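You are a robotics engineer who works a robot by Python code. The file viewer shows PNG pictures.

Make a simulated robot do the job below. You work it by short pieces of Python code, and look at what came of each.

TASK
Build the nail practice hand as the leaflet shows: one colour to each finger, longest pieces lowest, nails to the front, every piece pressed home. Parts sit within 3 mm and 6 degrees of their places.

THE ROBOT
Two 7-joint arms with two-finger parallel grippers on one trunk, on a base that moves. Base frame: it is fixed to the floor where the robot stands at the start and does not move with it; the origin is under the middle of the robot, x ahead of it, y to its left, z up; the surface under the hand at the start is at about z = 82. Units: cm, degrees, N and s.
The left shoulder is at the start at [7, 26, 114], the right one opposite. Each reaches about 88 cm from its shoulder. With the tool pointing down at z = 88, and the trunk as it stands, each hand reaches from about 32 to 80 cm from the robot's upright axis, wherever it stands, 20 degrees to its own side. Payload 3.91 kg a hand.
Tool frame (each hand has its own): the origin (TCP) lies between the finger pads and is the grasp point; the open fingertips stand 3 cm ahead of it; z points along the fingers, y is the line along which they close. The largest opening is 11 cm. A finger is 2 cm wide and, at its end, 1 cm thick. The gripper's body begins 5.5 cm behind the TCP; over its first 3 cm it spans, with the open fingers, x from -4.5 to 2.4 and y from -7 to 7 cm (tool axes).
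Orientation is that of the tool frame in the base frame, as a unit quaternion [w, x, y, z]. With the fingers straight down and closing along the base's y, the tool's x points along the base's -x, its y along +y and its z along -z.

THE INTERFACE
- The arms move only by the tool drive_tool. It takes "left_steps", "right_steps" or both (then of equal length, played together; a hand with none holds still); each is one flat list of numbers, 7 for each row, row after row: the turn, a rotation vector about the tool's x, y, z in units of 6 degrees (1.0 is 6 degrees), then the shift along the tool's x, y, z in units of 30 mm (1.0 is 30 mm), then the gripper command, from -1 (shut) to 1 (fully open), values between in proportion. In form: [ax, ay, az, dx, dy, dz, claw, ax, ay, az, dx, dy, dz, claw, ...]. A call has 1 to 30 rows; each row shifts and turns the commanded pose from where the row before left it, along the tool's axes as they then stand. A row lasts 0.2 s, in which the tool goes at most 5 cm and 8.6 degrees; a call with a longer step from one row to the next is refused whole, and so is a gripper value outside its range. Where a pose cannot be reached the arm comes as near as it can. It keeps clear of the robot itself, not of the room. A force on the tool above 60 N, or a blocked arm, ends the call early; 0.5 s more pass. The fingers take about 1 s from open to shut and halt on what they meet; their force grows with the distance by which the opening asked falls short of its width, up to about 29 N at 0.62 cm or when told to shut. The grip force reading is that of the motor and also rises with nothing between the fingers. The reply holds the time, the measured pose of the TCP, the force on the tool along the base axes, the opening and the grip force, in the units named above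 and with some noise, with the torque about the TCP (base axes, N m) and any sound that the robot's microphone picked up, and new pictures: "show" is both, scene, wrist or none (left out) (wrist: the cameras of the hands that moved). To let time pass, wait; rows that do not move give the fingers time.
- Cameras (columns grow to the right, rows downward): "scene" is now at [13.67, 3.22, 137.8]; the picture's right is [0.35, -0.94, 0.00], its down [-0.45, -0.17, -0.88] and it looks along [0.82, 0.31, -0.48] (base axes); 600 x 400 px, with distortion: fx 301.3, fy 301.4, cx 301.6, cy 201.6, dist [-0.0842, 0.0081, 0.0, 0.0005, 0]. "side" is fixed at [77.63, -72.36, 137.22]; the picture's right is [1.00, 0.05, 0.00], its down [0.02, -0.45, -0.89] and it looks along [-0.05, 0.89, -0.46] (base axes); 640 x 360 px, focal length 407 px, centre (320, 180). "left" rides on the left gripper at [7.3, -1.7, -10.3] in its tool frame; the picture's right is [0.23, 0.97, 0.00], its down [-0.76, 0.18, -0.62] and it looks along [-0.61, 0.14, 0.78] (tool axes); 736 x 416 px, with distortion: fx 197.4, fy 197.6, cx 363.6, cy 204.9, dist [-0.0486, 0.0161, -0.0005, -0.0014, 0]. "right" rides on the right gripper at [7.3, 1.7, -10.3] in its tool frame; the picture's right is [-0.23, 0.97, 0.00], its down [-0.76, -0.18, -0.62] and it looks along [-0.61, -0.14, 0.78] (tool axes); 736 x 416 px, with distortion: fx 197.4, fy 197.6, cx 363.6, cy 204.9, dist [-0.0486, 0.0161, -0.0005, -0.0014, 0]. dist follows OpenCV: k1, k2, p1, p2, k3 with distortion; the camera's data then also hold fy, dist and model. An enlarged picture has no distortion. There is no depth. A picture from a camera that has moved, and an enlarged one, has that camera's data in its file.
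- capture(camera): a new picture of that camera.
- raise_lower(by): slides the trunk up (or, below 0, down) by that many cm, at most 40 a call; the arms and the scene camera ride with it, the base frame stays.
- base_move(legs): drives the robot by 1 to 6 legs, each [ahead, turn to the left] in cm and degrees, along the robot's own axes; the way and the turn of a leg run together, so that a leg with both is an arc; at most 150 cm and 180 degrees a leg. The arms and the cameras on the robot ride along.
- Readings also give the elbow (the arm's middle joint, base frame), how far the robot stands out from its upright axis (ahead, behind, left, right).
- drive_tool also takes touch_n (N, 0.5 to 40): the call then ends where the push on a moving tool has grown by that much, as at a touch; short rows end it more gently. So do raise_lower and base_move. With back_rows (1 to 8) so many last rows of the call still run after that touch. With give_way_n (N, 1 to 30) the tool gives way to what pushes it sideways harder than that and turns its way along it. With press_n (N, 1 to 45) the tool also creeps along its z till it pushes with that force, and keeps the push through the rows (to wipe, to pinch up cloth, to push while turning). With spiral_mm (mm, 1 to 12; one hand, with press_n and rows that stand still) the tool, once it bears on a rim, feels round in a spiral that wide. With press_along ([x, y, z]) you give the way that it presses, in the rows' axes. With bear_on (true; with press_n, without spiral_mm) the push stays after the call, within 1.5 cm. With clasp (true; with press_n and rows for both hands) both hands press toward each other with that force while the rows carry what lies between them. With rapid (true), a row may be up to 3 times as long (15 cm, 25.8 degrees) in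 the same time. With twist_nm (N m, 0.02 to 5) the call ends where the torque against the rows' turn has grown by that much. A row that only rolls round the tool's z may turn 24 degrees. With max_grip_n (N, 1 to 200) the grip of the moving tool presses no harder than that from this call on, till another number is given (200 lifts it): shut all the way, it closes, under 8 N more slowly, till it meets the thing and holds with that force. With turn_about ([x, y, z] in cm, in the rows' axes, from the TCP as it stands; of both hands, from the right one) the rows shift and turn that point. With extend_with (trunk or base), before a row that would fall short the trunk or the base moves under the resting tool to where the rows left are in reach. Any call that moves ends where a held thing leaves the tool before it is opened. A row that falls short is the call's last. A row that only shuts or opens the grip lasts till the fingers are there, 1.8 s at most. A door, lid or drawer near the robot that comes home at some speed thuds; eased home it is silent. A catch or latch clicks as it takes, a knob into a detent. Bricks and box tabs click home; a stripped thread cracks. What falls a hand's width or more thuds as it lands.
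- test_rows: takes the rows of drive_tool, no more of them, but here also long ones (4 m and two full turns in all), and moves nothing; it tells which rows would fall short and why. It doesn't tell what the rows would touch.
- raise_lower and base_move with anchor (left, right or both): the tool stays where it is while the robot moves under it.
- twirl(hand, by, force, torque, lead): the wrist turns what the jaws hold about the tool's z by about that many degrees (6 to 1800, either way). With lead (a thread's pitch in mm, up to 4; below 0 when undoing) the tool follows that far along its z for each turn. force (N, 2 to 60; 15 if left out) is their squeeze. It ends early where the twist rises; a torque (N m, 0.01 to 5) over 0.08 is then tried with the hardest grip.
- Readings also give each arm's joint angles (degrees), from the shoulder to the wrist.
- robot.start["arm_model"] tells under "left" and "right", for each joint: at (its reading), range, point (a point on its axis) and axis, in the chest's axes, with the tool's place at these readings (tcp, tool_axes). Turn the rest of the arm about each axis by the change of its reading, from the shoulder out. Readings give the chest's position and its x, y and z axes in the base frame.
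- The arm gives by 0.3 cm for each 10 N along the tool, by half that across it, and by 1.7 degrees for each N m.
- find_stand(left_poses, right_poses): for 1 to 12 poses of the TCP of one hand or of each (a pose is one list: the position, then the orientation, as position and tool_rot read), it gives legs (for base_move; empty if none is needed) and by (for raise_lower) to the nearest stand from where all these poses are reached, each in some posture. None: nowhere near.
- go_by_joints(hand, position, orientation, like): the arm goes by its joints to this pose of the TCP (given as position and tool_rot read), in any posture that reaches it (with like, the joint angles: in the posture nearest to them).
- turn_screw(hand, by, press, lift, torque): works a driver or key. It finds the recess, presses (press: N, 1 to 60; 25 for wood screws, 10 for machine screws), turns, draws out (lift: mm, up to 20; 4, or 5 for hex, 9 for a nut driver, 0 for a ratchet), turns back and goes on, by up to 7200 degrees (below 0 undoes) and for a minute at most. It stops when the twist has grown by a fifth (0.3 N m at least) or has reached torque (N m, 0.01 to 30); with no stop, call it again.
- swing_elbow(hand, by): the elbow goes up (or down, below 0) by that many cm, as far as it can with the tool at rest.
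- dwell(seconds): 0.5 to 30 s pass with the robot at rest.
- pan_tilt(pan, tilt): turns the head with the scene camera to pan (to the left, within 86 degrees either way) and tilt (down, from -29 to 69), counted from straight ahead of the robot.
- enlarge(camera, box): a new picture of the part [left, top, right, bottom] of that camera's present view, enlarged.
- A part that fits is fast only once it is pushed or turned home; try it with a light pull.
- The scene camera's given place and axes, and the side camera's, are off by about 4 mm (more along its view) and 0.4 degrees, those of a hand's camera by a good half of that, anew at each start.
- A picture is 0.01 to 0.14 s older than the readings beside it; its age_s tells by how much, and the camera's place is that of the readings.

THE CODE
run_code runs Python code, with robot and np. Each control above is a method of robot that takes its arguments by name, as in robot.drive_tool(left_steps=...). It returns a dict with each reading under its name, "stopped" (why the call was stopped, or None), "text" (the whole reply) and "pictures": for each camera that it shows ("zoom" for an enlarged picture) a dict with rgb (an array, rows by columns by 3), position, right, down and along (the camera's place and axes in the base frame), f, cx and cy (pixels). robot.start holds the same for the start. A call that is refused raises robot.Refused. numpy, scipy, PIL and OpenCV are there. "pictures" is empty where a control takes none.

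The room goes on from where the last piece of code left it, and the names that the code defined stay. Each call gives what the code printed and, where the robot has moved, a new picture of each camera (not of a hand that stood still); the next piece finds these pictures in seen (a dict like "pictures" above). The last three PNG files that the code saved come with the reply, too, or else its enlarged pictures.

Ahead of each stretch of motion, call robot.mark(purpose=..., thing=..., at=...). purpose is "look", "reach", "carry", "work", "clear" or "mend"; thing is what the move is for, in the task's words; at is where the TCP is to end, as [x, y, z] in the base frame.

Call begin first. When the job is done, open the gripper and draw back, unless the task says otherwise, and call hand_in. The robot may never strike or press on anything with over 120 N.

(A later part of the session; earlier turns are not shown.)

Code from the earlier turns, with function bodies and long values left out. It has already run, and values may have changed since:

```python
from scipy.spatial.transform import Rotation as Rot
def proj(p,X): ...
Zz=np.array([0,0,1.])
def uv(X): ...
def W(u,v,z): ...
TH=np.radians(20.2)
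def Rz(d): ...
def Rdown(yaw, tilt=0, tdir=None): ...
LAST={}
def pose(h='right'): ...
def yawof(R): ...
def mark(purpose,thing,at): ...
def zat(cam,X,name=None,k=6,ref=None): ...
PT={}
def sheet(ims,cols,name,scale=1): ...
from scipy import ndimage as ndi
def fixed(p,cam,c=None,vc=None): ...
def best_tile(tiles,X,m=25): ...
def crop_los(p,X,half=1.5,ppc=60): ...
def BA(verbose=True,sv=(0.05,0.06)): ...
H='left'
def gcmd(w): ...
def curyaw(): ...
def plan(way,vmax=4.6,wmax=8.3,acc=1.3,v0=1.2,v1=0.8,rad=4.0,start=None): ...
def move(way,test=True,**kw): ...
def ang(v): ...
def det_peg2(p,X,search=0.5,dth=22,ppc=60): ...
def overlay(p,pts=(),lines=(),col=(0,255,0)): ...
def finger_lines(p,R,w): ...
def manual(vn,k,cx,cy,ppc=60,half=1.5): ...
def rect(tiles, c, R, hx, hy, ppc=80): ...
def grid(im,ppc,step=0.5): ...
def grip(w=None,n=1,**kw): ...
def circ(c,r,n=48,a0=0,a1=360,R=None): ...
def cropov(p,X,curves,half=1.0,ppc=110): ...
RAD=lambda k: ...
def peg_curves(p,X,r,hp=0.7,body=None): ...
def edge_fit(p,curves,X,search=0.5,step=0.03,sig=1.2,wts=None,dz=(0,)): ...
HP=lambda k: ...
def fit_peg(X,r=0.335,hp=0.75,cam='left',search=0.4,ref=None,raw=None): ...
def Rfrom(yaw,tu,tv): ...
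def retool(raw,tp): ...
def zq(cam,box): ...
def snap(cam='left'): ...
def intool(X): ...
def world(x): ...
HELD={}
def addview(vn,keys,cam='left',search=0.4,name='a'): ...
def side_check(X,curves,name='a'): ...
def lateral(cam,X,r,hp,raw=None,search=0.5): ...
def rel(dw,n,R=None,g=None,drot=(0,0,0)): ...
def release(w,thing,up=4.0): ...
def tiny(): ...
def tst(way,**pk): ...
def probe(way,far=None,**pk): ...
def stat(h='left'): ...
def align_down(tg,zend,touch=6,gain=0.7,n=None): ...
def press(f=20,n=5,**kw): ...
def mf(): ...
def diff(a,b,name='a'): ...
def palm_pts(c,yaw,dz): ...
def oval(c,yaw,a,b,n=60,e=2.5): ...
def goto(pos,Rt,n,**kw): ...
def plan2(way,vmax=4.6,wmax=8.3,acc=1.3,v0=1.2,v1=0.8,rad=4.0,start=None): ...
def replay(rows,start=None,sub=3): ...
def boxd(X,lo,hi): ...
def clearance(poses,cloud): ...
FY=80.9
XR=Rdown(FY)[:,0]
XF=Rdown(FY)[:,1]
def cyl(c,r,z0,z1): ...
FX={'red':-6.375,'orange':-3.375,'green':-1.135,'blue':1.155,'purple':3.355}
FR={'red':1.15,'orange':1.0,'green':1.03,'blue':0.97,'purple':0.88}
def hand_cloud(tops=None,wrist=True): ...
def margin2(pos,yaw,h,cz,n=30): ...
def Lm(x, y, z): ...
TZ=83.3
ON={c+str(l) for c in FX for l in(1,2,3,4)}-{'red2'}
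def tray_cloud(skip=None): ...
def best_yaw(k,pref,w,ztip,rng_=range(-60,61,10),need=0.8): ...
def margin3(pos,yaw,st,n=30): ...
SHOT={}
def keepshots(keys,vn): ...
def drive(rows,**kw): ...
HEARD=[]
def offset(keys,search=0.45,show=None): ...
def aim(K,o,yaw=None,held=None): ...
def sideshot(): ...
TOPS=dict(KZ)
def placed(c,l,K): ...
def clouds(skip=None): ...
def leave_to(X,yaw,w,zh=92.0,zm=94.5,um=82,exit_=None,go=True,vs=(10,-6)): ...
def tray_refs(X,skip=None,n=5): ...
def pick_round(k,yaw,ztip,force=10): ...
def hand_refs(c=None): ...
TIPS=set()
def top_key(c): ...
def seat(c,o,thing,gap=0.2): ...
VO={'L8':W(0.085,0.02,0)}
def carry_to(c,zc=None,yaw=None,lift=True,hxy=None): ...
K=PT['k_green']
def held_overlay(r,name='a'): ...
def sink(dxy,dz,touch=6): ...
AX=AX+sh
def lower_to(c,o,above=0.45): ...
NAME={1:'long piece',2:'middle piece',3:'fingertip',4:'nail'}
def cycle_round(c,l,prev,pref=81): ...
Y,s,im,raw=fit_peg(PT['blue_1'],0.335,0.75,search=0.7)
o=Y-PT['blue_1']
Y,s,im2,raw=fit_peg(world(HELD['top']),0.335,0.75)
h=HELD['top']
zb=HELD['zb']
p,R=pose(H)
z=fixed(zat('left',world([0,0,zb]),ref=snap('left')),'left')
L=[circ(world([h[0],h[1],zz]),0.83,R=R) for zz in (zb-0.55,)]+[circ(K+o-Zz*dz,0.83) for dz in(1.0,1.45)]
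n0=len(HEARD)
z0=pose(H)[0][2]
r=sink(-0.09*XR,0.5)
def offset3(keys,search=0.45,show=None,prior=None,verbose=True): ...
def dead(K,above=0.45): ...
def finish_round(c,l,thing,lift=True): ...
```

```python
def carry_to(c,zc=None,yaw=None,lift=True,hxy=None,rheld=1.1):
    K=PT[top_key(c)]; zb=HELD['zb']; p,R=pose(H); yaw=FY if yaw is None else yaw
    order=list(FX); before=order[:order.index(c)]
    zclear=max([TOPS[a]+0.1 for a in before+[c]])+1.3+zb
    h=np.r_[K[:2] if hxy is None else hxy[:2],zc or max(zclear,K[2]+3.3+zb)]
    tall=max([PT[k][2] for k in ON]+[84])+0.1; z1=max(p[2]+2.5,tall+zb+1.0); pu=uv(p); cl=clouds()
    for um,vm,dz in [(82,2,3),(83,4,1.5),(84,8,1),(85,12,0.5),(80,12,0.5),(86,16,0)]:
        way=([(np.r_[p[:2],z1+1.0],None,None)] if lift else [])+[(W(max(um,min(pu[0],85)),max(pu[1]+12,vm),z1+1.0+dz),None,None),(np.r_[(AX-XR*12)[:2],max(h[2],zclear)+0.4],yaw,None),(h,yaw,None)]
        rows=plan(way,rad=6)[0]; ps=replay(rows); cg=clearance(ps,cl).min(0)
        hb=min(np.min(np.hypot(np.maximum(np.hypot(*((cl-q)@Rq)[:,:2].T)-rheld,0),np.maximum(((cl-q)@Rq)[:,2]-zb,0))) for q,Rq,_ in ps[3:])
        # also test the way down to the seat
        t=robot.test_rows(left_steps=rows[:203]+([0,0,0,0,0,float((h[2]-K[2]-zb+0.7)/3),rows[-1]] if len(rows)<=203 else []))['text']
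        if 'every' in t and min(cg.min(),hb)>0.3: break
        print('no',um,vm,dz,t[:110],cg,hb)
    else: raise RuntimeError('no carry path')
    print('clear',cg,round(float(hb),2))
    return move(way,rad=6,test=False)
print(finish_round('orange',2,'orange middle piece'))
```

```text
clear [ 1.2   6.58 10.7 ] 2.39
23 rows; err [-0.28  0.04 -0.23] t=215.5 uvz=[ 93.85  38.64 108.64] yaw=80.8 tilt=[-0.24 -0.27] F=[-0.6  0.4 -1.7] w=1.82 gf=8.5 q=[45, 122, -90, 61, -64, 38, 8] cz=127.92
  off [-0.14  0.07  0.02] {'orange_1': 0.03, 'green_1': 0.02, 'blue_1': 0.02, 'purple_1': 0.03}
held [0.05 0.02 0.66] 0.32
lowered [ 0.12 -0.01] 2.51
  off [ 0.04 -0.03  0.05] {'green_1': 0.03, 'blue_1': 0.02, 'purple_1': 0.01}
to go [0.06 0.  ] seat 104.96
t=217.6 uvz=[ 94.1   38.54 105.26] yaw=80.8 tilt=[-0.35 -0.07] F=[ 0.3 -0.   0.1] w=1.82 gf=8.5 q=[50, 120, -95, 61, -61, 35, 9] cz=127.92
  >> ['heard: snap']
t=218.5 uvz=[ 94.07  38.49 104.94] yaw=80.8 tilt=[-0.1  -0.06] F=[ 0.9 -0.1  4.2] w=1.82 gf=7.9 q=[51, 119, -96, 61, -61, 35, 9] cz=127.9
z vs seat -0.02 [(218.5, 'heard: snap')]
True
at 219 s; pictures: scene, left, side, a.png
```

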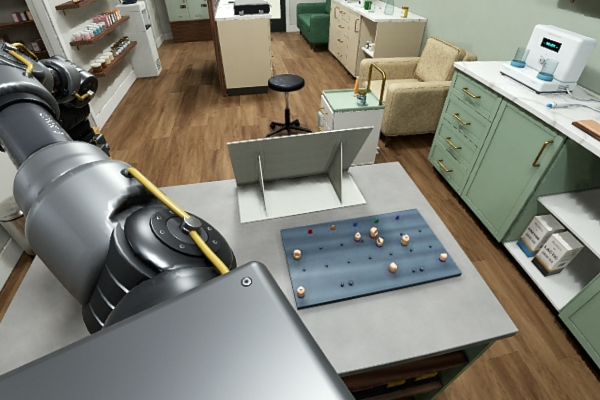

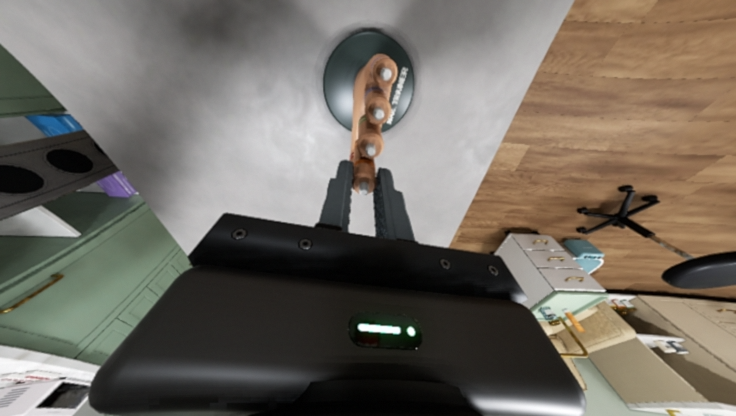

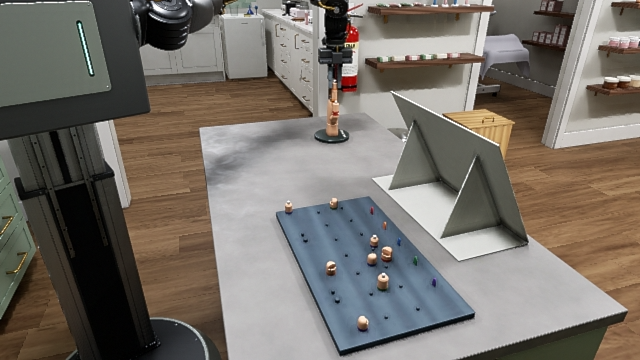

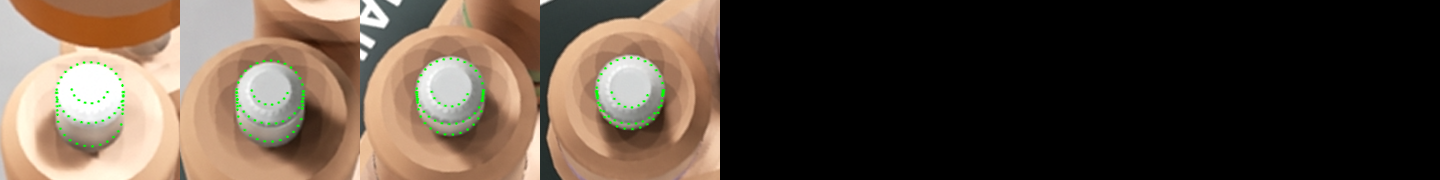

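```python
def cycle_round(c,l,prev,pref=81):
    k=f'{c}{l}'; thing=f'{c} {NAME[l]}'; w=2*FR[c]+1.6; zt=TZ+(1.1 if l==1 else 0.85)
    y,cl=best_yaw(k,pref,w,zt,need=0.6); print(k,'yaw',y,cl)
    release(4.2,prev); mark('reach',thing,np.r_[PT[k][:2],zt+3])
    leave_to(PT[k],y,w,zh=max(PT[k][2]+4.3,91.0))
    VO['H'+k]=offset3(tray_refs(PT[k]),verbose=False); keepshots([a for a in ON if a[-1] in'34' and np.linalg.norm(PT[a]-PT[k])<14],'H'+k)
    pick_round(k,y,zt)
    return finish_round(c,l,thing)
print(cycle_round('green',2,'orange middle piece'))
```

```text
green2 yaw 41 0.9321986200608029
t=219.8 uvz=[ 94.14  38.59 104.83] yaw=80.8 tilt=[-0.04 -0.16] F=[ 1.  -0.4  0.4] w=4.22 gf=0.0 q=[51, 119, -96, 61, -61, 35, 9] cz=128.0
clear [1.09 6.08 8.08]
21 rows; err [ 0.33 -0.02 -0.33] t=224.7 uvz=[ 77.24 -40.59  90.76] yaw=41.1 tilt=[0.11 0.02] F=[-0.  -0.1 -0.7] w=3.65 gf=0.1 q=[85, 27, -109, 43, -72, 12, 38] cz=127.95
  off [ 0.08 -0.11 -0.08] {'green2': 0.0}
3 rows; err [-0.18  0.06  0.14] t=225.7 uvz=[ 76.82 -40.62  87.21] yaw=41.1 tilt=[0.11 0.02] F=[ 0.  -0.5  0. ] w=3.65 gf=0.1 q=[81, 25, -110, 38, -69, 13, 37] cz=127.95
t=227.8 uvz=[ 76.85 -40.65  87.25] yaw=41.1 tilt=[0.11 0.02] F=[0.3 1.  1.9] w=1.9 gf=8.7 q=[81, 25, -110, 38, -69, 13, 36] cz=127.95
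held [0.1  0.02 0.36] 0.43
clear [ 1.68  6.91 10.49] 1.52
22 rows; err [ 0.15 -0.2  -0.13] t=232.7 uvz=[ 94.64  40.61 109.56] yaw=80.8 tilt=[ 0.02 -0.26] F=[ 0.2  0.3 -0.4] w=1.88 gf=8.4 q=[43, 120, -92, 54, -65, 43, 3] cz=127.88
  off [ 0.03 -0.14 -0.07] {'green_1': 0.0, 'blue_1': 0.01, 'purple_1': 0.01}
held [ 0.09 -0.    0.36] 0.33
lowered [-0.14 -0.01] 2.7
  off [-0.14  0.01 -0.07] {'blue_1': 0.02, 'purple_1': 0.02}
to go [0.03 0.03] seat 105.66
t=234.9 uvz=[ 94.45  40.68 105.89] yaw=80.8 tilt=[ 0.12 -0.2 ] F=[0.8 0.7 0.4] w=1.88 gf=8.4 q=[50, 118, -97, 55, -62, 39, 5] cz=127.88
  >> ['heard: snap']
t=235.7 uvz=[ 94.38  40.78 105.8 ] yaw=81.1 tilt=[0.2  0.12] F=[0.5 0.9 4.5] w=1.88 gf=8.2 q=[50, 118, -98, 55, -62, 39, 5] cz=127.76
z vs seat 0.14 [(235.7, 'heard: snap')]
True
at 236 s; pictures: scene, left, side, a.png
```

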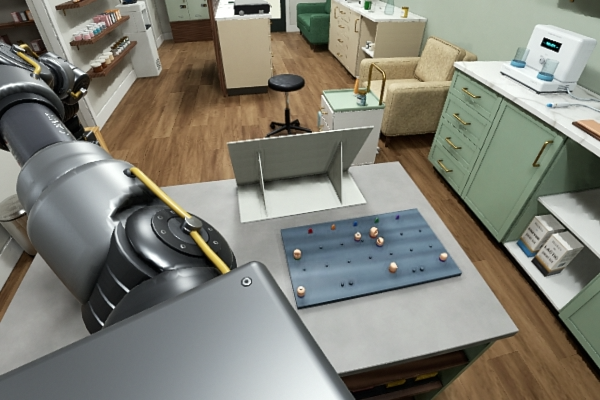

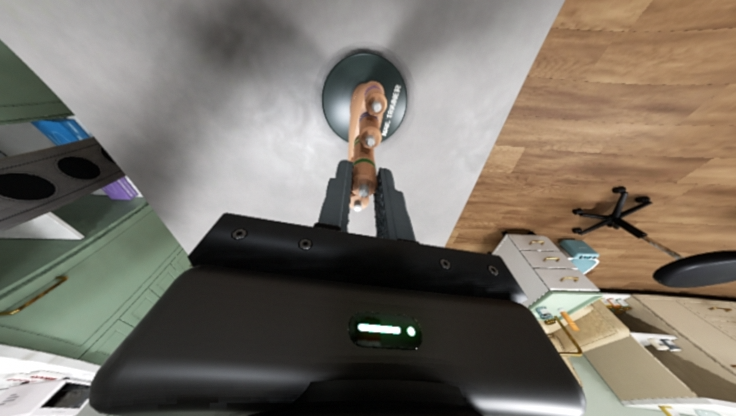

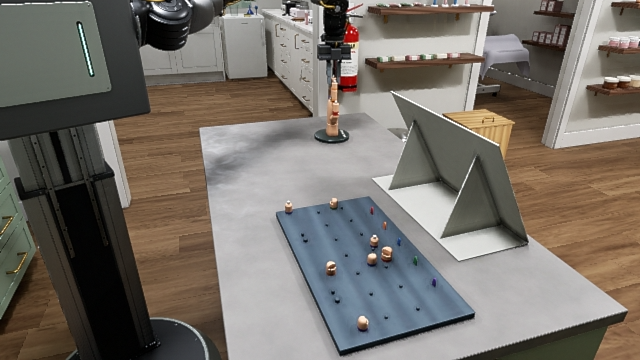

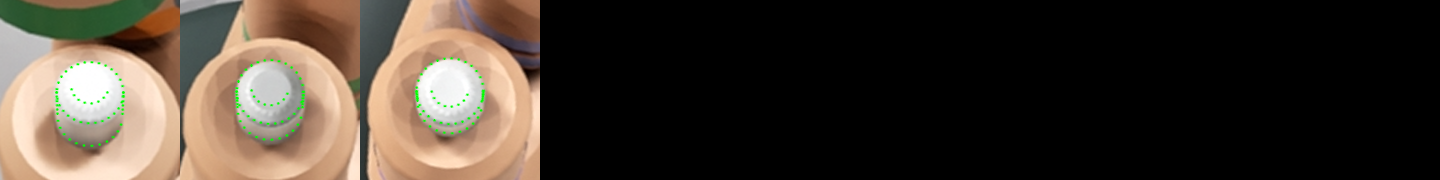

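```python
print(cycle_round('blue',2,'green middle piece'))
```

```text
blue2 yaw 81 1.0159269914975229
t=237.4 uvz=[ 94.62  40.69 105.7 ] yaw=80.8 tilt=[ 0.06 -0.1 ] F=[ 0.9  0.2 -0.2] w=4.21 gf=0.1 q=[50, 118, -97, 55, -62, 39, 5] cz=127.91
clear [0.92 5.8  8.53]
16 rows; err [-0.17  0.05 -0.17] t=241.1 uvz=[65.98 -8.3  90.83] yaw=81.2 tilt=[-0.26 -0.02] F=[ 0.1 -0.   0.6] w=3.55 gf=0.1 q=[71, 73, -93, 135, -78, -19, 119] cz=127.29
  off [-0.03  0.    0.04] {'blue2': 0.0}
3 rows; err [-0.05  0.11 -0.25] t=242.1 uvz=[66.06 -8.25 86.94] yaw=80.7 tilt=[0.3  0.17] F=[-0.3 -0.4  0.6] w=3.55 gf=0.0 q=[64, 71, -95, 129, -72, -25, 113] cz=127.89
t=244.0 uvz=[66.18 -8.48 87.06] yaw=80.7 tilt=[0.24 0.27] F=[ 0.4 -0.   0.3] w=1.82 gf=8.5 q=[64, 71, -95, 129, -72, -24, 113] cz=127.89
held [-0.13  0.05  0.54] 0.38
clear [ 1.15  6.77 12.69] 1.33
18 rows; err [-0.26  0.28 -0.08] t=248.2 uvz=[ 94.59  43.36 110.54] yaw=81.1 tilt=[0.2  0.12] F=[-0.4  0.5 -0.2] w=1.79 gf=8.5 q=[41, 118, -97, 47, -62, 50, 0] cz=127.83
  off [-0.01  0.09 -0.05] {'blue_1': 0.01, 'purple_1': 0.01}
held [-0.11  0.03  0.54] 0.33
lowered [ 0.22 -0.08] 4.37
  off [ 0.02  0.02 -0.26] {'green_2': 0.0, 'purple_1': 0.02}
to go [-0.06 -0.01] seat 104.76
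t=250.4 uvz=[ 95.03  43.28 105.18] yaw=81.1 tilt=[0.1  0.06] F=[-0.1  0.6 -0.4] w=1.79 gf=8.1 q=[51, 116, -104, 48, -59, 44, 2] cz=127.83
  >> ['heard: snap']
t=251.5 uvz=[ 94.78  43.12 104.87] yaw=81.1 tilt=[0.2  0.12] F=[-0.5 -0.5  2.5] w=1.79 gf=8.7 q=[51, 116, -104, 48, -59, 44, 2] cz=127.84
z vs seat 0.11 [(251.5, 'heard: snap')]
True
at 252 s; pictures: scene, left, side, a.png
```

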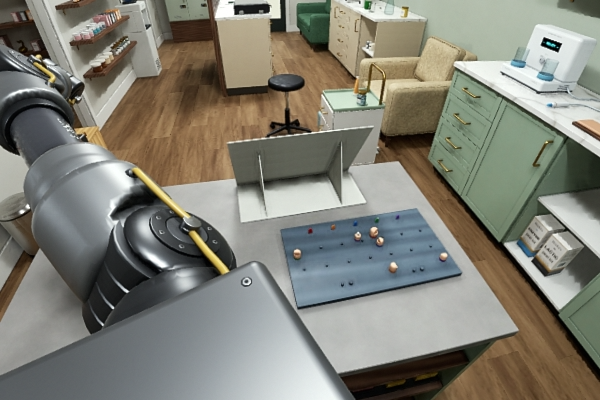

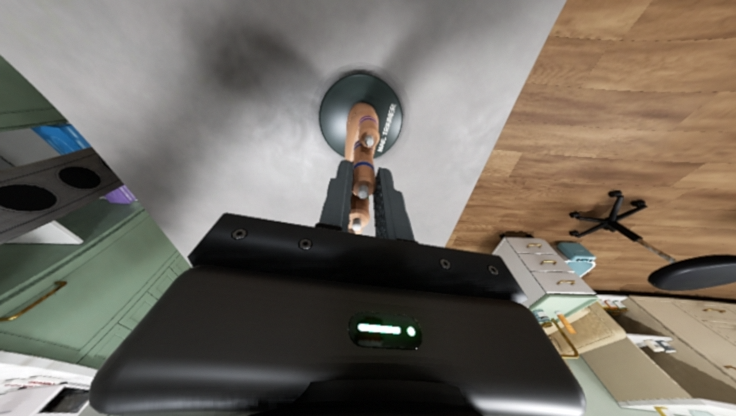

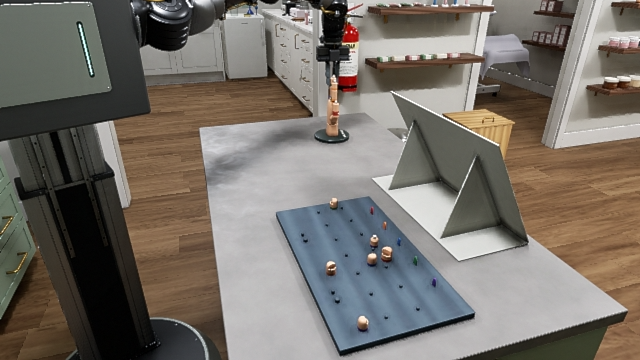

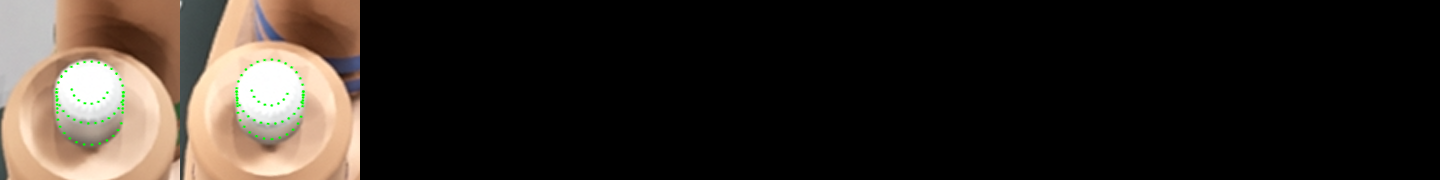

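```python
print(cycle_round('purple',2,'blue middle piece'))
```

```text
purple2 yaw 81 0.9041602807841088
t=252.3 uvz=[ 94.96  43.14 104.67] yaw=81.1 tilt=[-0.21  0.14] F=[ 0.4  0.6 -0.4] w=4.18 gf=0.0 q=[51, 115, -105, 47, -59, 45, 2] cz=127.83
clear [0.98 4.75 7.56]
19 rows; err [-0.06  0.08  0.38] t=256.8 uvz=[ 80.84 -27.57  91.38] yaw=81.1 tilt=[0. 0.] F=[-0.3 -0.1 -0.6] w=3.38 gf=0.0 q=[85, 52, -104, 76, -72, 1, 84] cz=127.93
  off [ 0.11 -0.01  0.09] {'purple2': 0.0}
3 rows; err [ 0.03 -0.07 -0.14] t=257.8 uvz=[ 81.04 -27.72  87.1 ] yaw=80.9 tilt=[0. 0.] F=[ 0.7  0.1 -0.2] w=3.38 gf=0.0 q=[80, 50, -104, 72, -68, 1, 82] cz=127.93
t=259.9 uvz=[ 81.02 -27.72  87.35] yaw=80.9 tilt=[ 0.23 -0.4 ] F=[ 0.4 -0.1  0.1] w=1.67 gf=8.2 q=[80, 51, -104, 73, -68, 0, 82] cz=127.93
held [-0.01  0.01  1.04] 0.44
clear [ 1.19  6.48 12.21] 1.38
21 rows; err [ 0.09  0.03 -0.06] t=264.6 uvz=[ 95.29  45.27 110.56] yaw=80.9 tilt=[-0.16  0.04] F=[-1.  -0.1 -0.5] w=1.67 gf=8.8 q=[40, 114, -105, 39, -58, 59, -1] cz=127.96
  off [ 0.02  0.1  -0.01] {'purple_1': 0.0}
held [0.02 0.01 1.04] 0.37
lowered [-0.08  0.07] 5.83
  off [ 0.06 -0.05 -0.16] {'blue_2': 0.02}
to go [0.03 0.04] seat 103.38
t=267.1 uvz=[ 95.26  45.32 103.79] yaw=81.0 tilt=[-0.21  0.14] F=[ 0.   0.1 -0.5] w=1.67 gf=8.3 q=[54, 112, -115, 40, -54, 52, 2] cz=127.96
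  >> ['heard: snap']
t=267.9 uvz=[ 95.16  45.33 103.56] yaw=81.1 tilt=[0.1  0.06] F=[0.9 0.8 3.6] w=1.67 gf=8.9 q=[54, 112, -115, 40, -54, 51, 2] cz=128.07
z vs seat 0.18 [(267.9, 'heard: snap')]
True
at 268 s; pictures: scene, left, side, a.png
```

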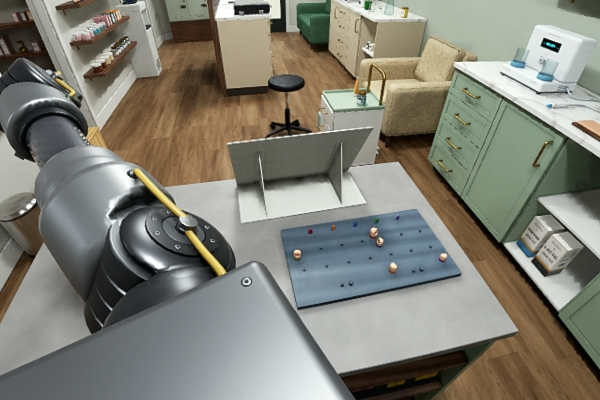

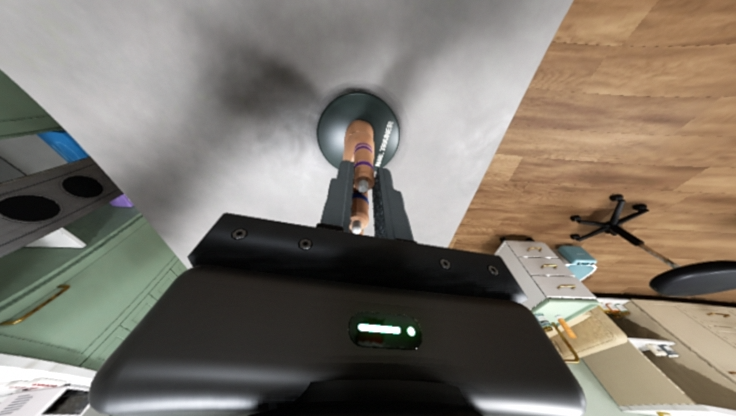

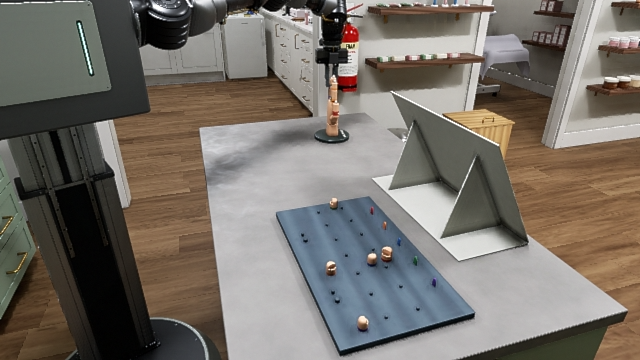

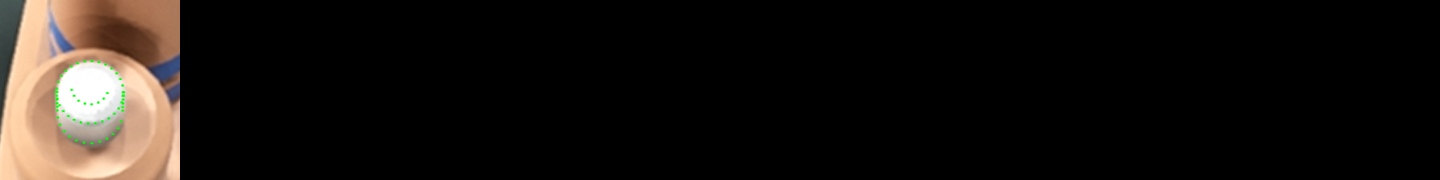

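```python
def shifted(p,o): q=dict(p); q['position']=p['position']-o; return q
def shots(k): return [shifted(fixed(z,'left'),VO[vn]) for vn,z in SHOT.get(k,[])]
rs,rd=snap('scene'),snap('side'); EXT={}
ims=[]
for c in FX:
    k=c+'3'; EXT[k]=[fixed(zat('side',PT[k]-Zz,ref=rd),'side'),fixed(zat('scene',PT[k]-Zz,ref=rs),'scene')]
    row=[crop_los(p,PT[k]-Zz*1.2,1.8,65)[0] for p in (EXT[k]+shots(k))[:6]]; print(k,[v for v,_ in SHOT[k]])
    ims+=row+[np.zeros_like(row[0])]*(6-len(row))
sheet(ims,6,'a')
```

```text
red3 ['L8', 'L11', 'Hgreen2', 'Hpurple2']
orange3 ['L11', 'Hgreen2', 'Hpurple2']
green3 ['L13', 'Hblue2']
blue3 ['L8', 'L11', 'Hgreen2', 'Hpurple2']
purple3 ['L8', 'L11', 'L12']
at 268 s; pictures: a.png
```

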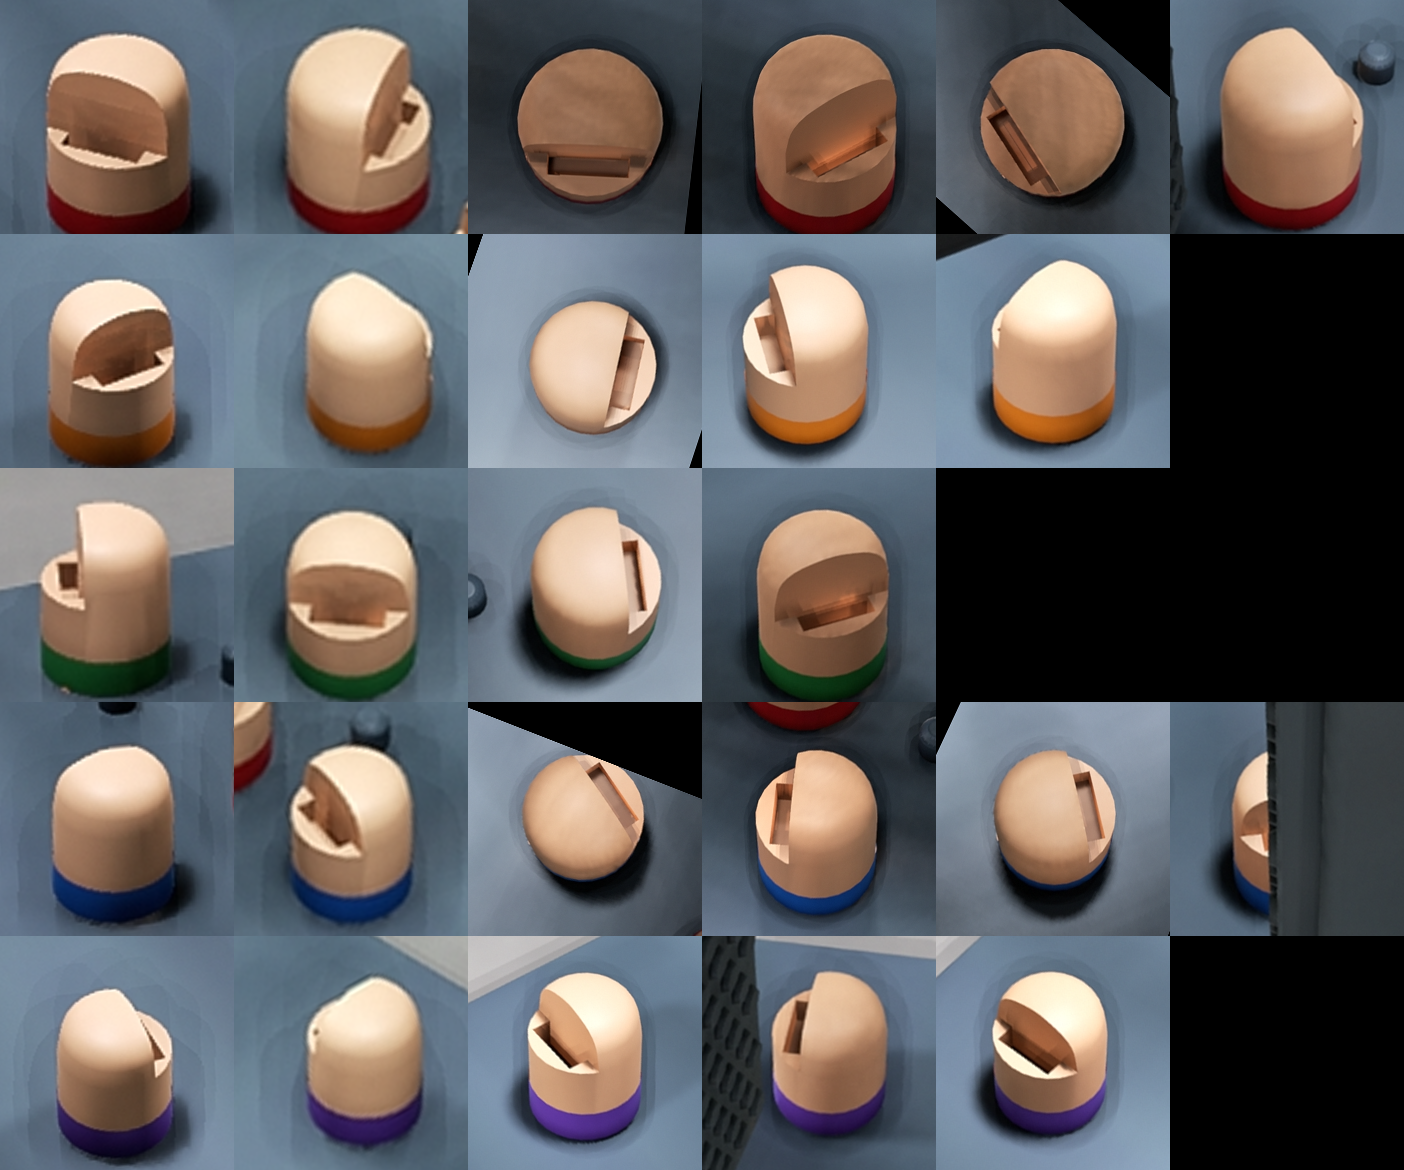

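```python
from scipy.optimize import minimize
TIP={c:dict(r=r,zl=1.45,zt=2.6,f=0.38*r/0.97,st=0.3,sw=0.57*r/0.97,zb=0.55) for c,r in dict(red=1.1,orange=0.97,green=1.0,blue=0.94,purple=0.87).items()}
def tip_inside(m,L):
    rho=np.hypot(L[...,0],L[...,1])/m['r']; hd=0.8*m['r']; zz=np.clip((L[...,2]-(m['zt']-hd))/hd,0,None)
    return (L[...,2]>0)&(rho**2+zz**2<0.96)&((L[...,0]<m['f']-0.02)|(L[...,2]<m['zl']-0.03))
def tip_curves(m,B,Rl,p,occ=None):
    """B = centre of the bottom, Rl = columns (front, side, up)"""
    r,zl,f,st,sw=m['r'],m['zl'],m['f'],m['st'],m['sw']; cl=Rl.T@(p['position']-B); az=np.degrees(np.arctan2(cl[1],cl[0])); a=np.degrees(np.arccos(f/r)); hw=np.sqrt(r*r-f*f)
    ln=lambda a_,b_,n: np.linspace(a_,b_,n)
    C=[circ(np.array([0,0,zl]),r,30,-a,a),ln((f+st,-sw,zl),(f+st,sw,zl),24),ln((f,sw,zl),(f+st,sw,zl),7),ln((f,-sw,zl),(f+st,-sw,zl),7),ln((f,sw,zl),(f,hw,zl),6),ln((f,-sw,zl),(f,-hw,zl),6),circ(np.array([0,0,m['zb']]),r,30,az-75,az+75)]
    th=np.linspace(0.1,np.pi-0.1,26); hd=0.8*r; C.append(np.c_[np.full(26,f),hw*np.cos(th),m['zt']-hd+hd*hw/r*np.sin(th)])
    for s in(1,-1):
        d=np.radians(az+s*np.degrees(np.arccos(min(0.99,r/np.hypot(cl[0],cl[1]))))); q=r*np.array([np.cos(d),np.sin(d)]); C.append(ln((*q,0.15),(*q,zl if q[0]>f else m['zt']-hd),12))
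    Pl=np.concatenate(C); Tl=np.concatenate([np.gradient(c,axis=0) for c in C]); d=cl-Pl; d/=np.linalg.norm(d,axis=1)[:,None]
    vis=~tip_inside(m,Pl[:,None]+d[:,None]*np.linspace(0.08,2.5,25)[None,:,None]).any(1)
    Pw=B+Pl@Rl.T
    if occ is not None: vis&=~occ(Pw)
    return Pw,Tl@Rl.T,vis
def grads(p,X,s=0.022):
    sig=max(0.9,s*p['f']/np.linalg.norm(X-p['position'])); im=np.sqrt(p['rgb'].astype(np.float32)+5)*sig
    return [np.stack([ndi.gaussian_filter(im[...,i],sig,order=o) for i in range(3)],-1) for o in((0,1),(1,0))]
def pin(p,X): Y=X-p['position']; zc=Y@p['along']; return np.stack([(Y@p['right'])/zc*p['f']+p['cx'],(Y@p['down'])/zc*p['f']+p['cy']],-1)
def escore(p,G_,Pw,Tw,vis):
    a=pin(p,Pw[vis]); t=pin(p,Pw[vis]+Tw[vis]*0.01)-a; t/=np.linalg.norm(t,axis=1)[:,None]+1e-12
    if len(a)==0: return 0.
    g=[np.stack([ndi.map_coordinates(G[...,i],[a[:,1],a[:,0]],order=1) for i in range(3)],-1) for G in G_]
    gn=np.linalg.norm(-g[0]*t[:,1:]+g[1]*t[:,:1],axis=1); gt=np.linalg.norm(g[0]*t[:,:1]+g[1]*t[:,1:],axis=1)
    return float((gn/(gn+0.3)-gt/(gt+0.3)).sum()/150)
def Rloc(f): a=TH+np.radians(f); return Rz(np.degrees(a))
def tip_draw(p,m,B,Rl,half=1.8,ppc=65,occ=None):
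    Pw,Tw,vis=tip_curves(m,B,Rl,p,occ); return cropov(p,B+Rl[:,2]*1.4,[np.repeat(Pw[vis],2,0)],half,ppc)
F0=dict(red=-120,orange=-70,green=178,blue=110,purple=15); TF={}; ims=[]
for c in FX:
    k=c+'3'; vs=EXT[k]+shots(k); vs=vs[:5] if c=='blue' else vs; m=TIP[c]; B=np.r_[PT[k][:2],TZ]; x=np.array([0,0,F0[c]/50,m['zl'],m['zt'],m['f'],m['st'],m['sw'],m['r'],m['zb']])
    def unp(x): return dict(zl=x[3],zt=x[4],f=x[5],st=x[6],sw=x[7],r=x[8],zb=x[9]),B+np.r_[x[:2],0],Rloc(x[2]*50)
    for s in(0.09,0.045,0.025):
        Gs=[grads(p,B,s) for p in vs]
        def cost(x):
            mm,b_,Rl=unp(x); return -sum(escore(p,G_,*tip_curves(mm,b_,Rl,p)) for p,G_ in zip(vs,Gs))
        if s==0.09:
            x=min((x+np.r_[dx,dy,da/50,np.zeros(7)] for dx in(-.15,0,.15) for dy in(-.15,0,.15) for da in range(-24,25,8)),key=cost)
            r_=minimize(lambda y:cost(np.r_[y,x[5:]]),x[:5],method='Nelder-Mead',options=dict(initial_simplex=np.r_[[x[:5]],x[:5]+0.08*np.eye(5)],maxfev=120)); x[:5]=r_.x
        else: x=minimize(cost,x,method='Nelder-Mead',options=dict(initial_simplex=np.r_[[x],x+s*np.eye(10)],maxfev=300)).x
    TIP[c],b_,Rl=unp(x); TF[c]=x[2]*50; PT[k]=b_+Zz*TIP[c]['zt']; print(c,uv(b_),round(TF[c],1),{a:round(float(v),2) for a,v in TIP[c].items()},round(cost(x)/len(vs),2))
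    row=[tip_draw(p,TIP[c],b_,Rl) for p in vs]; ims+=row+[np.zeros_like(row[0])]*(6-len(row))
sheet(ims,6,'a')
```

```text
red [ 81.52 -32.76  83.3 ] -141.6 {'zl': 1.58, 'zt': 2.95, 'f': 0.46, 'st': 0.33, 'sw': 0.63, 'r': 1.1, 'zb': 0.68} -0.44
orange [ 68.89 -33.5   83.3 ] -79.8 {'zl': 1.57, 'zt': 2.59, 'f': 0.37, 'st': 0.34, 'sw': 0.56, 'r': 0.97, 'zb': 0.68} -0.43
green [77.72 -9.41 83.3 ] 164.7 {'zl': 1.61, 'zt': 2.76, 'f': 0.39, 'st': 0.34, 'sw': 0.59, 'r': 1.0, 'zb': 0.72} -0.5
blue [ 77.9  -33.28  83.3 ] 89.5 {'zl': 1.57, 'zt': 2.49, 'f': 0.35, 'st': 0.3, 'sw': 0.53, 'r': 0.93, 'zb': 0.67} -0.42
purple [ 69.48 -48.67  83.3 ] -0.7 {'zl': 1.59, 'zt': 2.4, 'f': 0.32, 'st': 0.34, 'sw': 0.5, 'r': 0.89, 'zb': 0.69} -0.43
at 268 s; pictures: a.png
```

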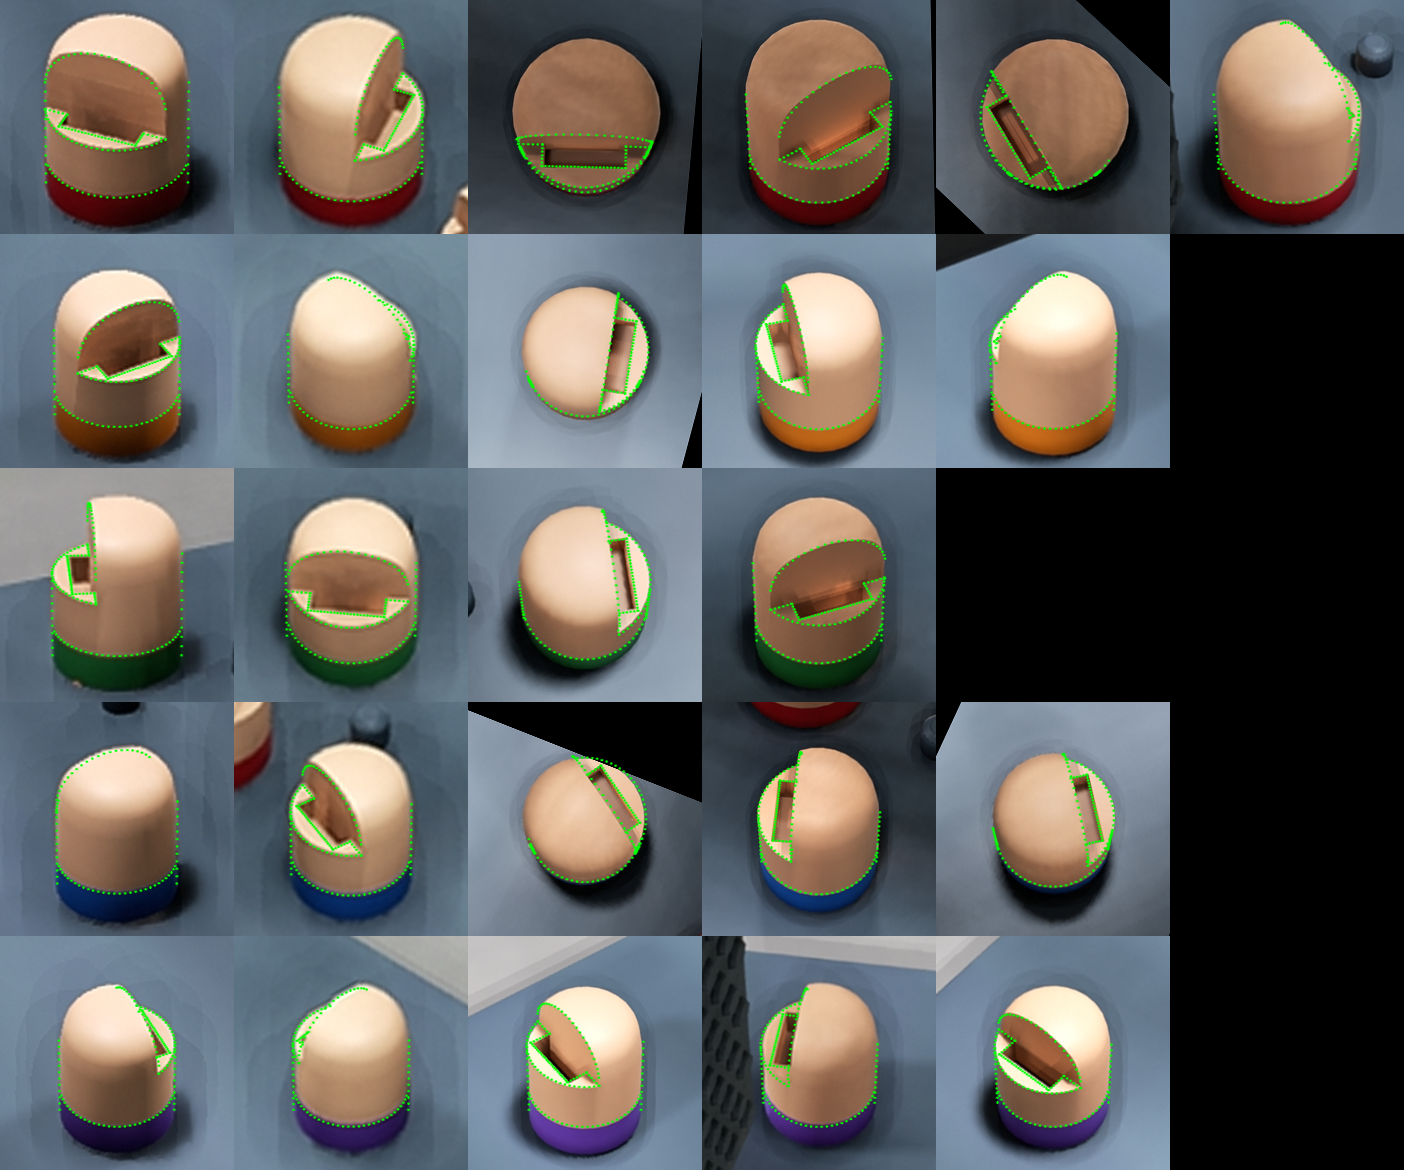

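```python
for c in TIP: TIP[c].update(zl=1.58,zb=0.68,st=0.33); FR[c]=TIP[c]['r']
TIP['blue']['f']=0.33; TIP['purple']['f']=0.30; TIP['purple']['r']=FR['purple']=0.88
for c in FX:
    k=c+'3'; cl=tray_cloud(k); base_=(TF[c]+90+180)%360-180; base_=base_+360*(base_<-170)
    print(c,round(base_),[(d,round(float(clearance([(np.r_[PT[k][:2],TZ+3.6],Rdown(base_+d),2*FR[c]+1.2)],cl)[0,0]),2)) for d in(-15,-10,0,10,15,20)])
b=LAST['robot x, y, heading']; bu=uv([b[0],b[1],0]); hd=b[2]-20.2; STB=(bu[0],bu[1],hd)
for k in('red3','orange3','green3','blue3','purple3','blue4','green4'): print(k,[margin3(np.r_[PT[k][:2],86.9],81,STB+(cz,)) for cz in(128,124,120)])
tiny()
```

```text
red -52 [(-15, 0.0), (-10, 0.0), (0, 0.04), (10, 0.15), (15, 0.15), (20, 0.15)]
orange 10 [(-15, 0.15), (-10, 0.15), (0, 0.24), (10, 0.5), (15, 0.65), (20, 0.81)]
green -105 [(-15, 0.15), (-10, 0.15), (0, 0.15), (10, 0.15), (15, 0.15), (20, 0.15)]
blue 180 [(-15, 1.28), (-10, 1.33), (0, 1.05), (10, 0.71), (15, 0.51), (20, 0.31)]
purple 89 [(-15, 0.15), (-10, 0.15), (0, 0.15), (10, 0.15), (15, 0.15), (20, 0.2)]
red3 ['23/59', '22/64', '16/67']
orange3 ['24/83', '20/87', '20/91']
green3 ['25/108', '19/112', '13/116']
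blue3 ['25/67', '20/72', '20/75']
purple3 [' 1/19', '11/20', '15/30']
blue4 ['24/56', '21/62', '20/65']
green4 ['17/23', '19/32', '14/37']
at 268 s; pictures: none, as the robot has not moved
```

```python
def fit_tip(c,B,f,search=0.35,frame=None):
    """B bottom centre (height known), f facing in table degrees; returns fitted B, f"""
    m=TIP[c]; p=fixed(zat('left',B+Zz*1.4,ref=snap('left')),'left'); x=np.zeros(3)
    Ru=np.eye(3) if frame is None else Rot.from_rotvec(np.cross(Zz,-frame[:,2])).as_matrix()
    unp=lambda x:(B+np.r_[x[:2],0],Ru@Rloc(f+x[2]*50))
    for s in(0.06,0.02):
        G_=grads(p,B,s); cost=lambda x:-escore(p,G_,*tip_curves(m,*unp(x),p))
        if s==0.06: g=np.linspace(-search,search,9); x=min((np.array([a,b_,da/50]) for a in g for b_ in g for da in(-5,0,5)),key=cost)
        x=minimize(cost,x,method='Nelder-Mead',options=dict(initial_simplex=np.r_[[x],x+s*np.eye(3)],maxfev=120)).x
    b_,Rl=unp(x); return b_,f+x[2]*50,-cost(x),tip_draw(p,m,b_,Rl,1.7,110)
def oz(): r=snap('left')['left']; return float((r['position']-r['stated'][0])[2]/2)
def pick_tip(c,d,prev,xoff=0,zt=0.75):
    k=c+'3'; thing=f'{c} fingertip'; y=(TF[c]+90+d+180)%360-180; w=2*FR[c]+1.2
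    if prev: 
        release(4.2,prev); mark('reach',thing,np.r_[PT[k][:2],TZ+zt+3]); leave_to(PT[k]+Rdown(y)[:,0]*xoff,y,w,zh=90.6)
    z=oz(); B,f,s,im1=fit_tip(c,np.r_[PT[k][:2],TZ+z],TF[c],0.5); print('tip',uv(B-PT[k])[:2],round(f-TF[c],1),round(s,2)); assert s>0.25
    y+=f-TF[c]; move([(np.r_[(B+Rdown(y)[:,0]*xoff)[:2],TZ+z+zt+3],y,None)],v1=0.6); grip(max_grip_n=10); ON.discard(k)
    HELD['zb']=zt+3; HELD['len']=TIP[c]['zt']; HELD['top']=np.array([-xoff,0,0.]); HELD['d']=d
    im2=held_tip(c); sheet([im1,im2],2,'a')
def held_tip(c):
    p,R=pose(H); B,f,s,im=fit_tip(c,world(np.r_[HELD['top'][:2],HELD['zb']]),yawof(R)-90-HELD['d'],0.3,frame=R)
    HELD['top']=intool(B); HELD['d']=(yawof(R)-90-f+180)%360-180; print('held',HELD['top'],'delta',round(HELD['d'],1),round(s,2)); return im
pick_tip('red',15,'purple middle piece')
```

```text
t=269.2 uvz=[ 95.32  45.34 103.39] yaw=81.1 tilt=[0.1  0.06] F=[ 0.6  0.6 -0.3] w=4.22 gf=0.0 q=[55, 112, -115, 40, -54, 51, 2] cz=128.02
clear [1.   3.46 6.46]
20 rows; err [-0.51  0.02 -0.11] t=273.9 uvz=[ 81.01 -32.74  90.49] yaw=-36.9 tilt=[0.11 0.2 ] F=[-0.3  0.4  1. ] w=3.39 gf=0.0 q=[85, 43, -106, 62, -71, 6, -37] cz=127.6
tip [ 0.07 -0.04] 0.8 0.45
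3 rows; err [-0.03  0.01 -0.1 ] t=274.8 uvz=[ 81.55 -32.79  86.96] yaw=-36.2 tilt=[-0.42 -0.3 ] F=[ 0.3 -0.3  1. ] w=3.39 gf=0.0 q=[81, 41, -107, 57, -67, 7, -40] cz=127.6
t=276.4 uvz=[ 81.53 -32.81  86.96] yaw=-36.2 tilt=[-0.42 -0.3 ] F=[-0.5 -0.7  0.4] w=2.16 gf=8.3 q=[81, 41, -106, 57, -67, 7, -40] cz=127.6
held [-0.11  0.05  3.75] delta 15.4 0.27
at 276 s; pictures: scene, left, side, a.png
```

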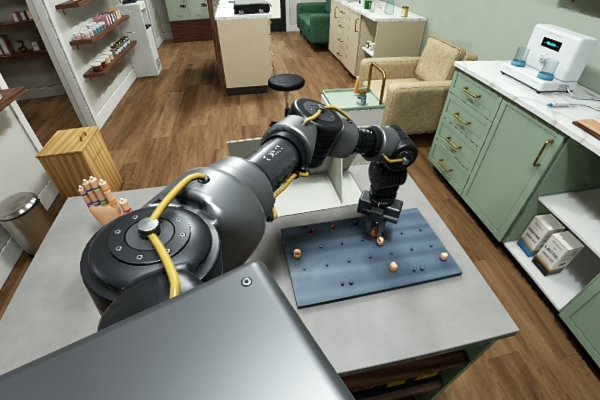

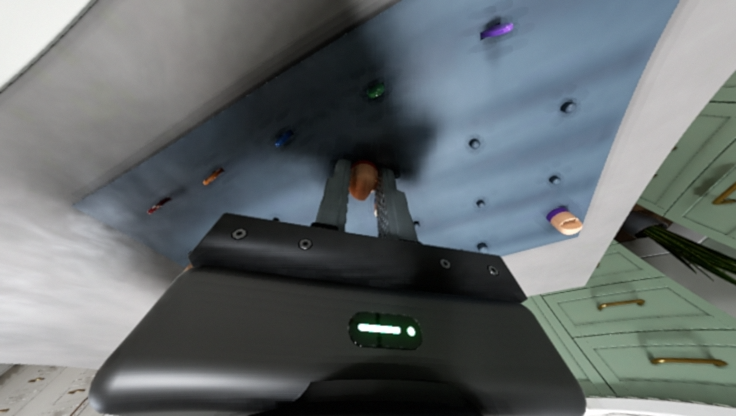

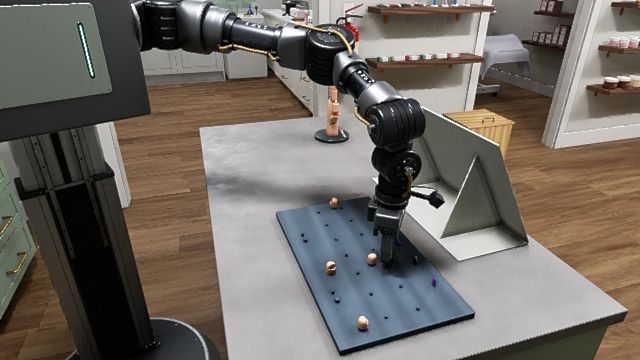

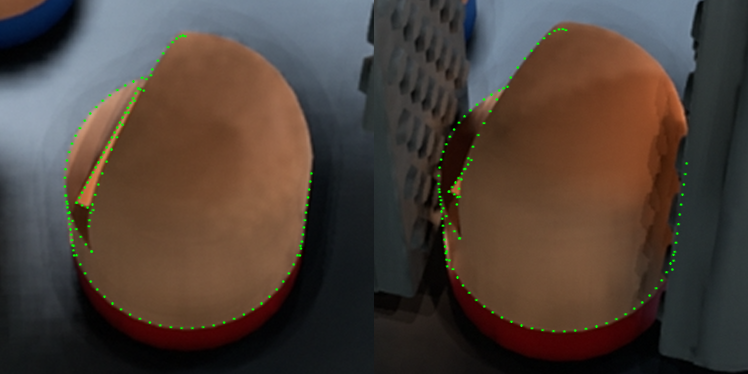

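```python
def row_dir():
    ks=[top_key(a) for a in FX if a not in TIPS]; ref=snap('left'); pts=[]
    for k in ks:
        a,b_=proj(ref['left'],PT[k])
        if 10<a<726 and 12<b_<260:
            Y,s,im,raw=fit_peg(PT[k],0.335,0.75,ref=ref)
            if s>0.33: pts.append(((PT[k]-AX)@XR,(Y-PT[k])@XF))
    if len(pts)<2: return None
    pts=np.array(pts); return -np.degrees(np.polyfit(pts[:,0],pts[:,1],1)[0]),len(pts)
def arrive_tip(c):
    K=PT[top_key(c)]; thing=f'{c} fingertip'; mark('carry',thing,np.r_[K[:2],K[2]-0.66+HELD['zb']]); y=FY+HELD['d']
    carry_to(c,yaw=y,hxy=K-Rdown(y)@np.r_[HELD['top'][:2],0])
    order=list(FX); i=order.index(c); o=offset3([top_key(a) for a in order[i:]],show='a'); print('row turn',row_dir())
    sheet([held_tip(c)],1,'b'); return o
o=arrive_tip('red')
```

```text
clear [0.82 5.4  8.24] 0.84
20 rows; err [-0.43  0.12  0.21] t=280.8 uvz=[ 93.16  35.87 105.1 ] yaw=96.6 tilt=[0.04 0.32] F=[ 0.1  0.5 -0.4] w=2.16 gf=8.1 q=[55, 122, -90, 69, -66, 27, 28] cz=127.83
  off [0.03 0.07 0.02] {'red_1': 0.05, 'orange_2': 0.03, 'green_2': 0.01, 'blue_2': 0.02, 'purple_2': 0.04}
row turn (np.float64(0.5555707087716375), 4)
held [-0.11  0.06  3.75] delta 19.3 0.24
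at 281 s; pictures: scene, left, side, a.png, b.png
```

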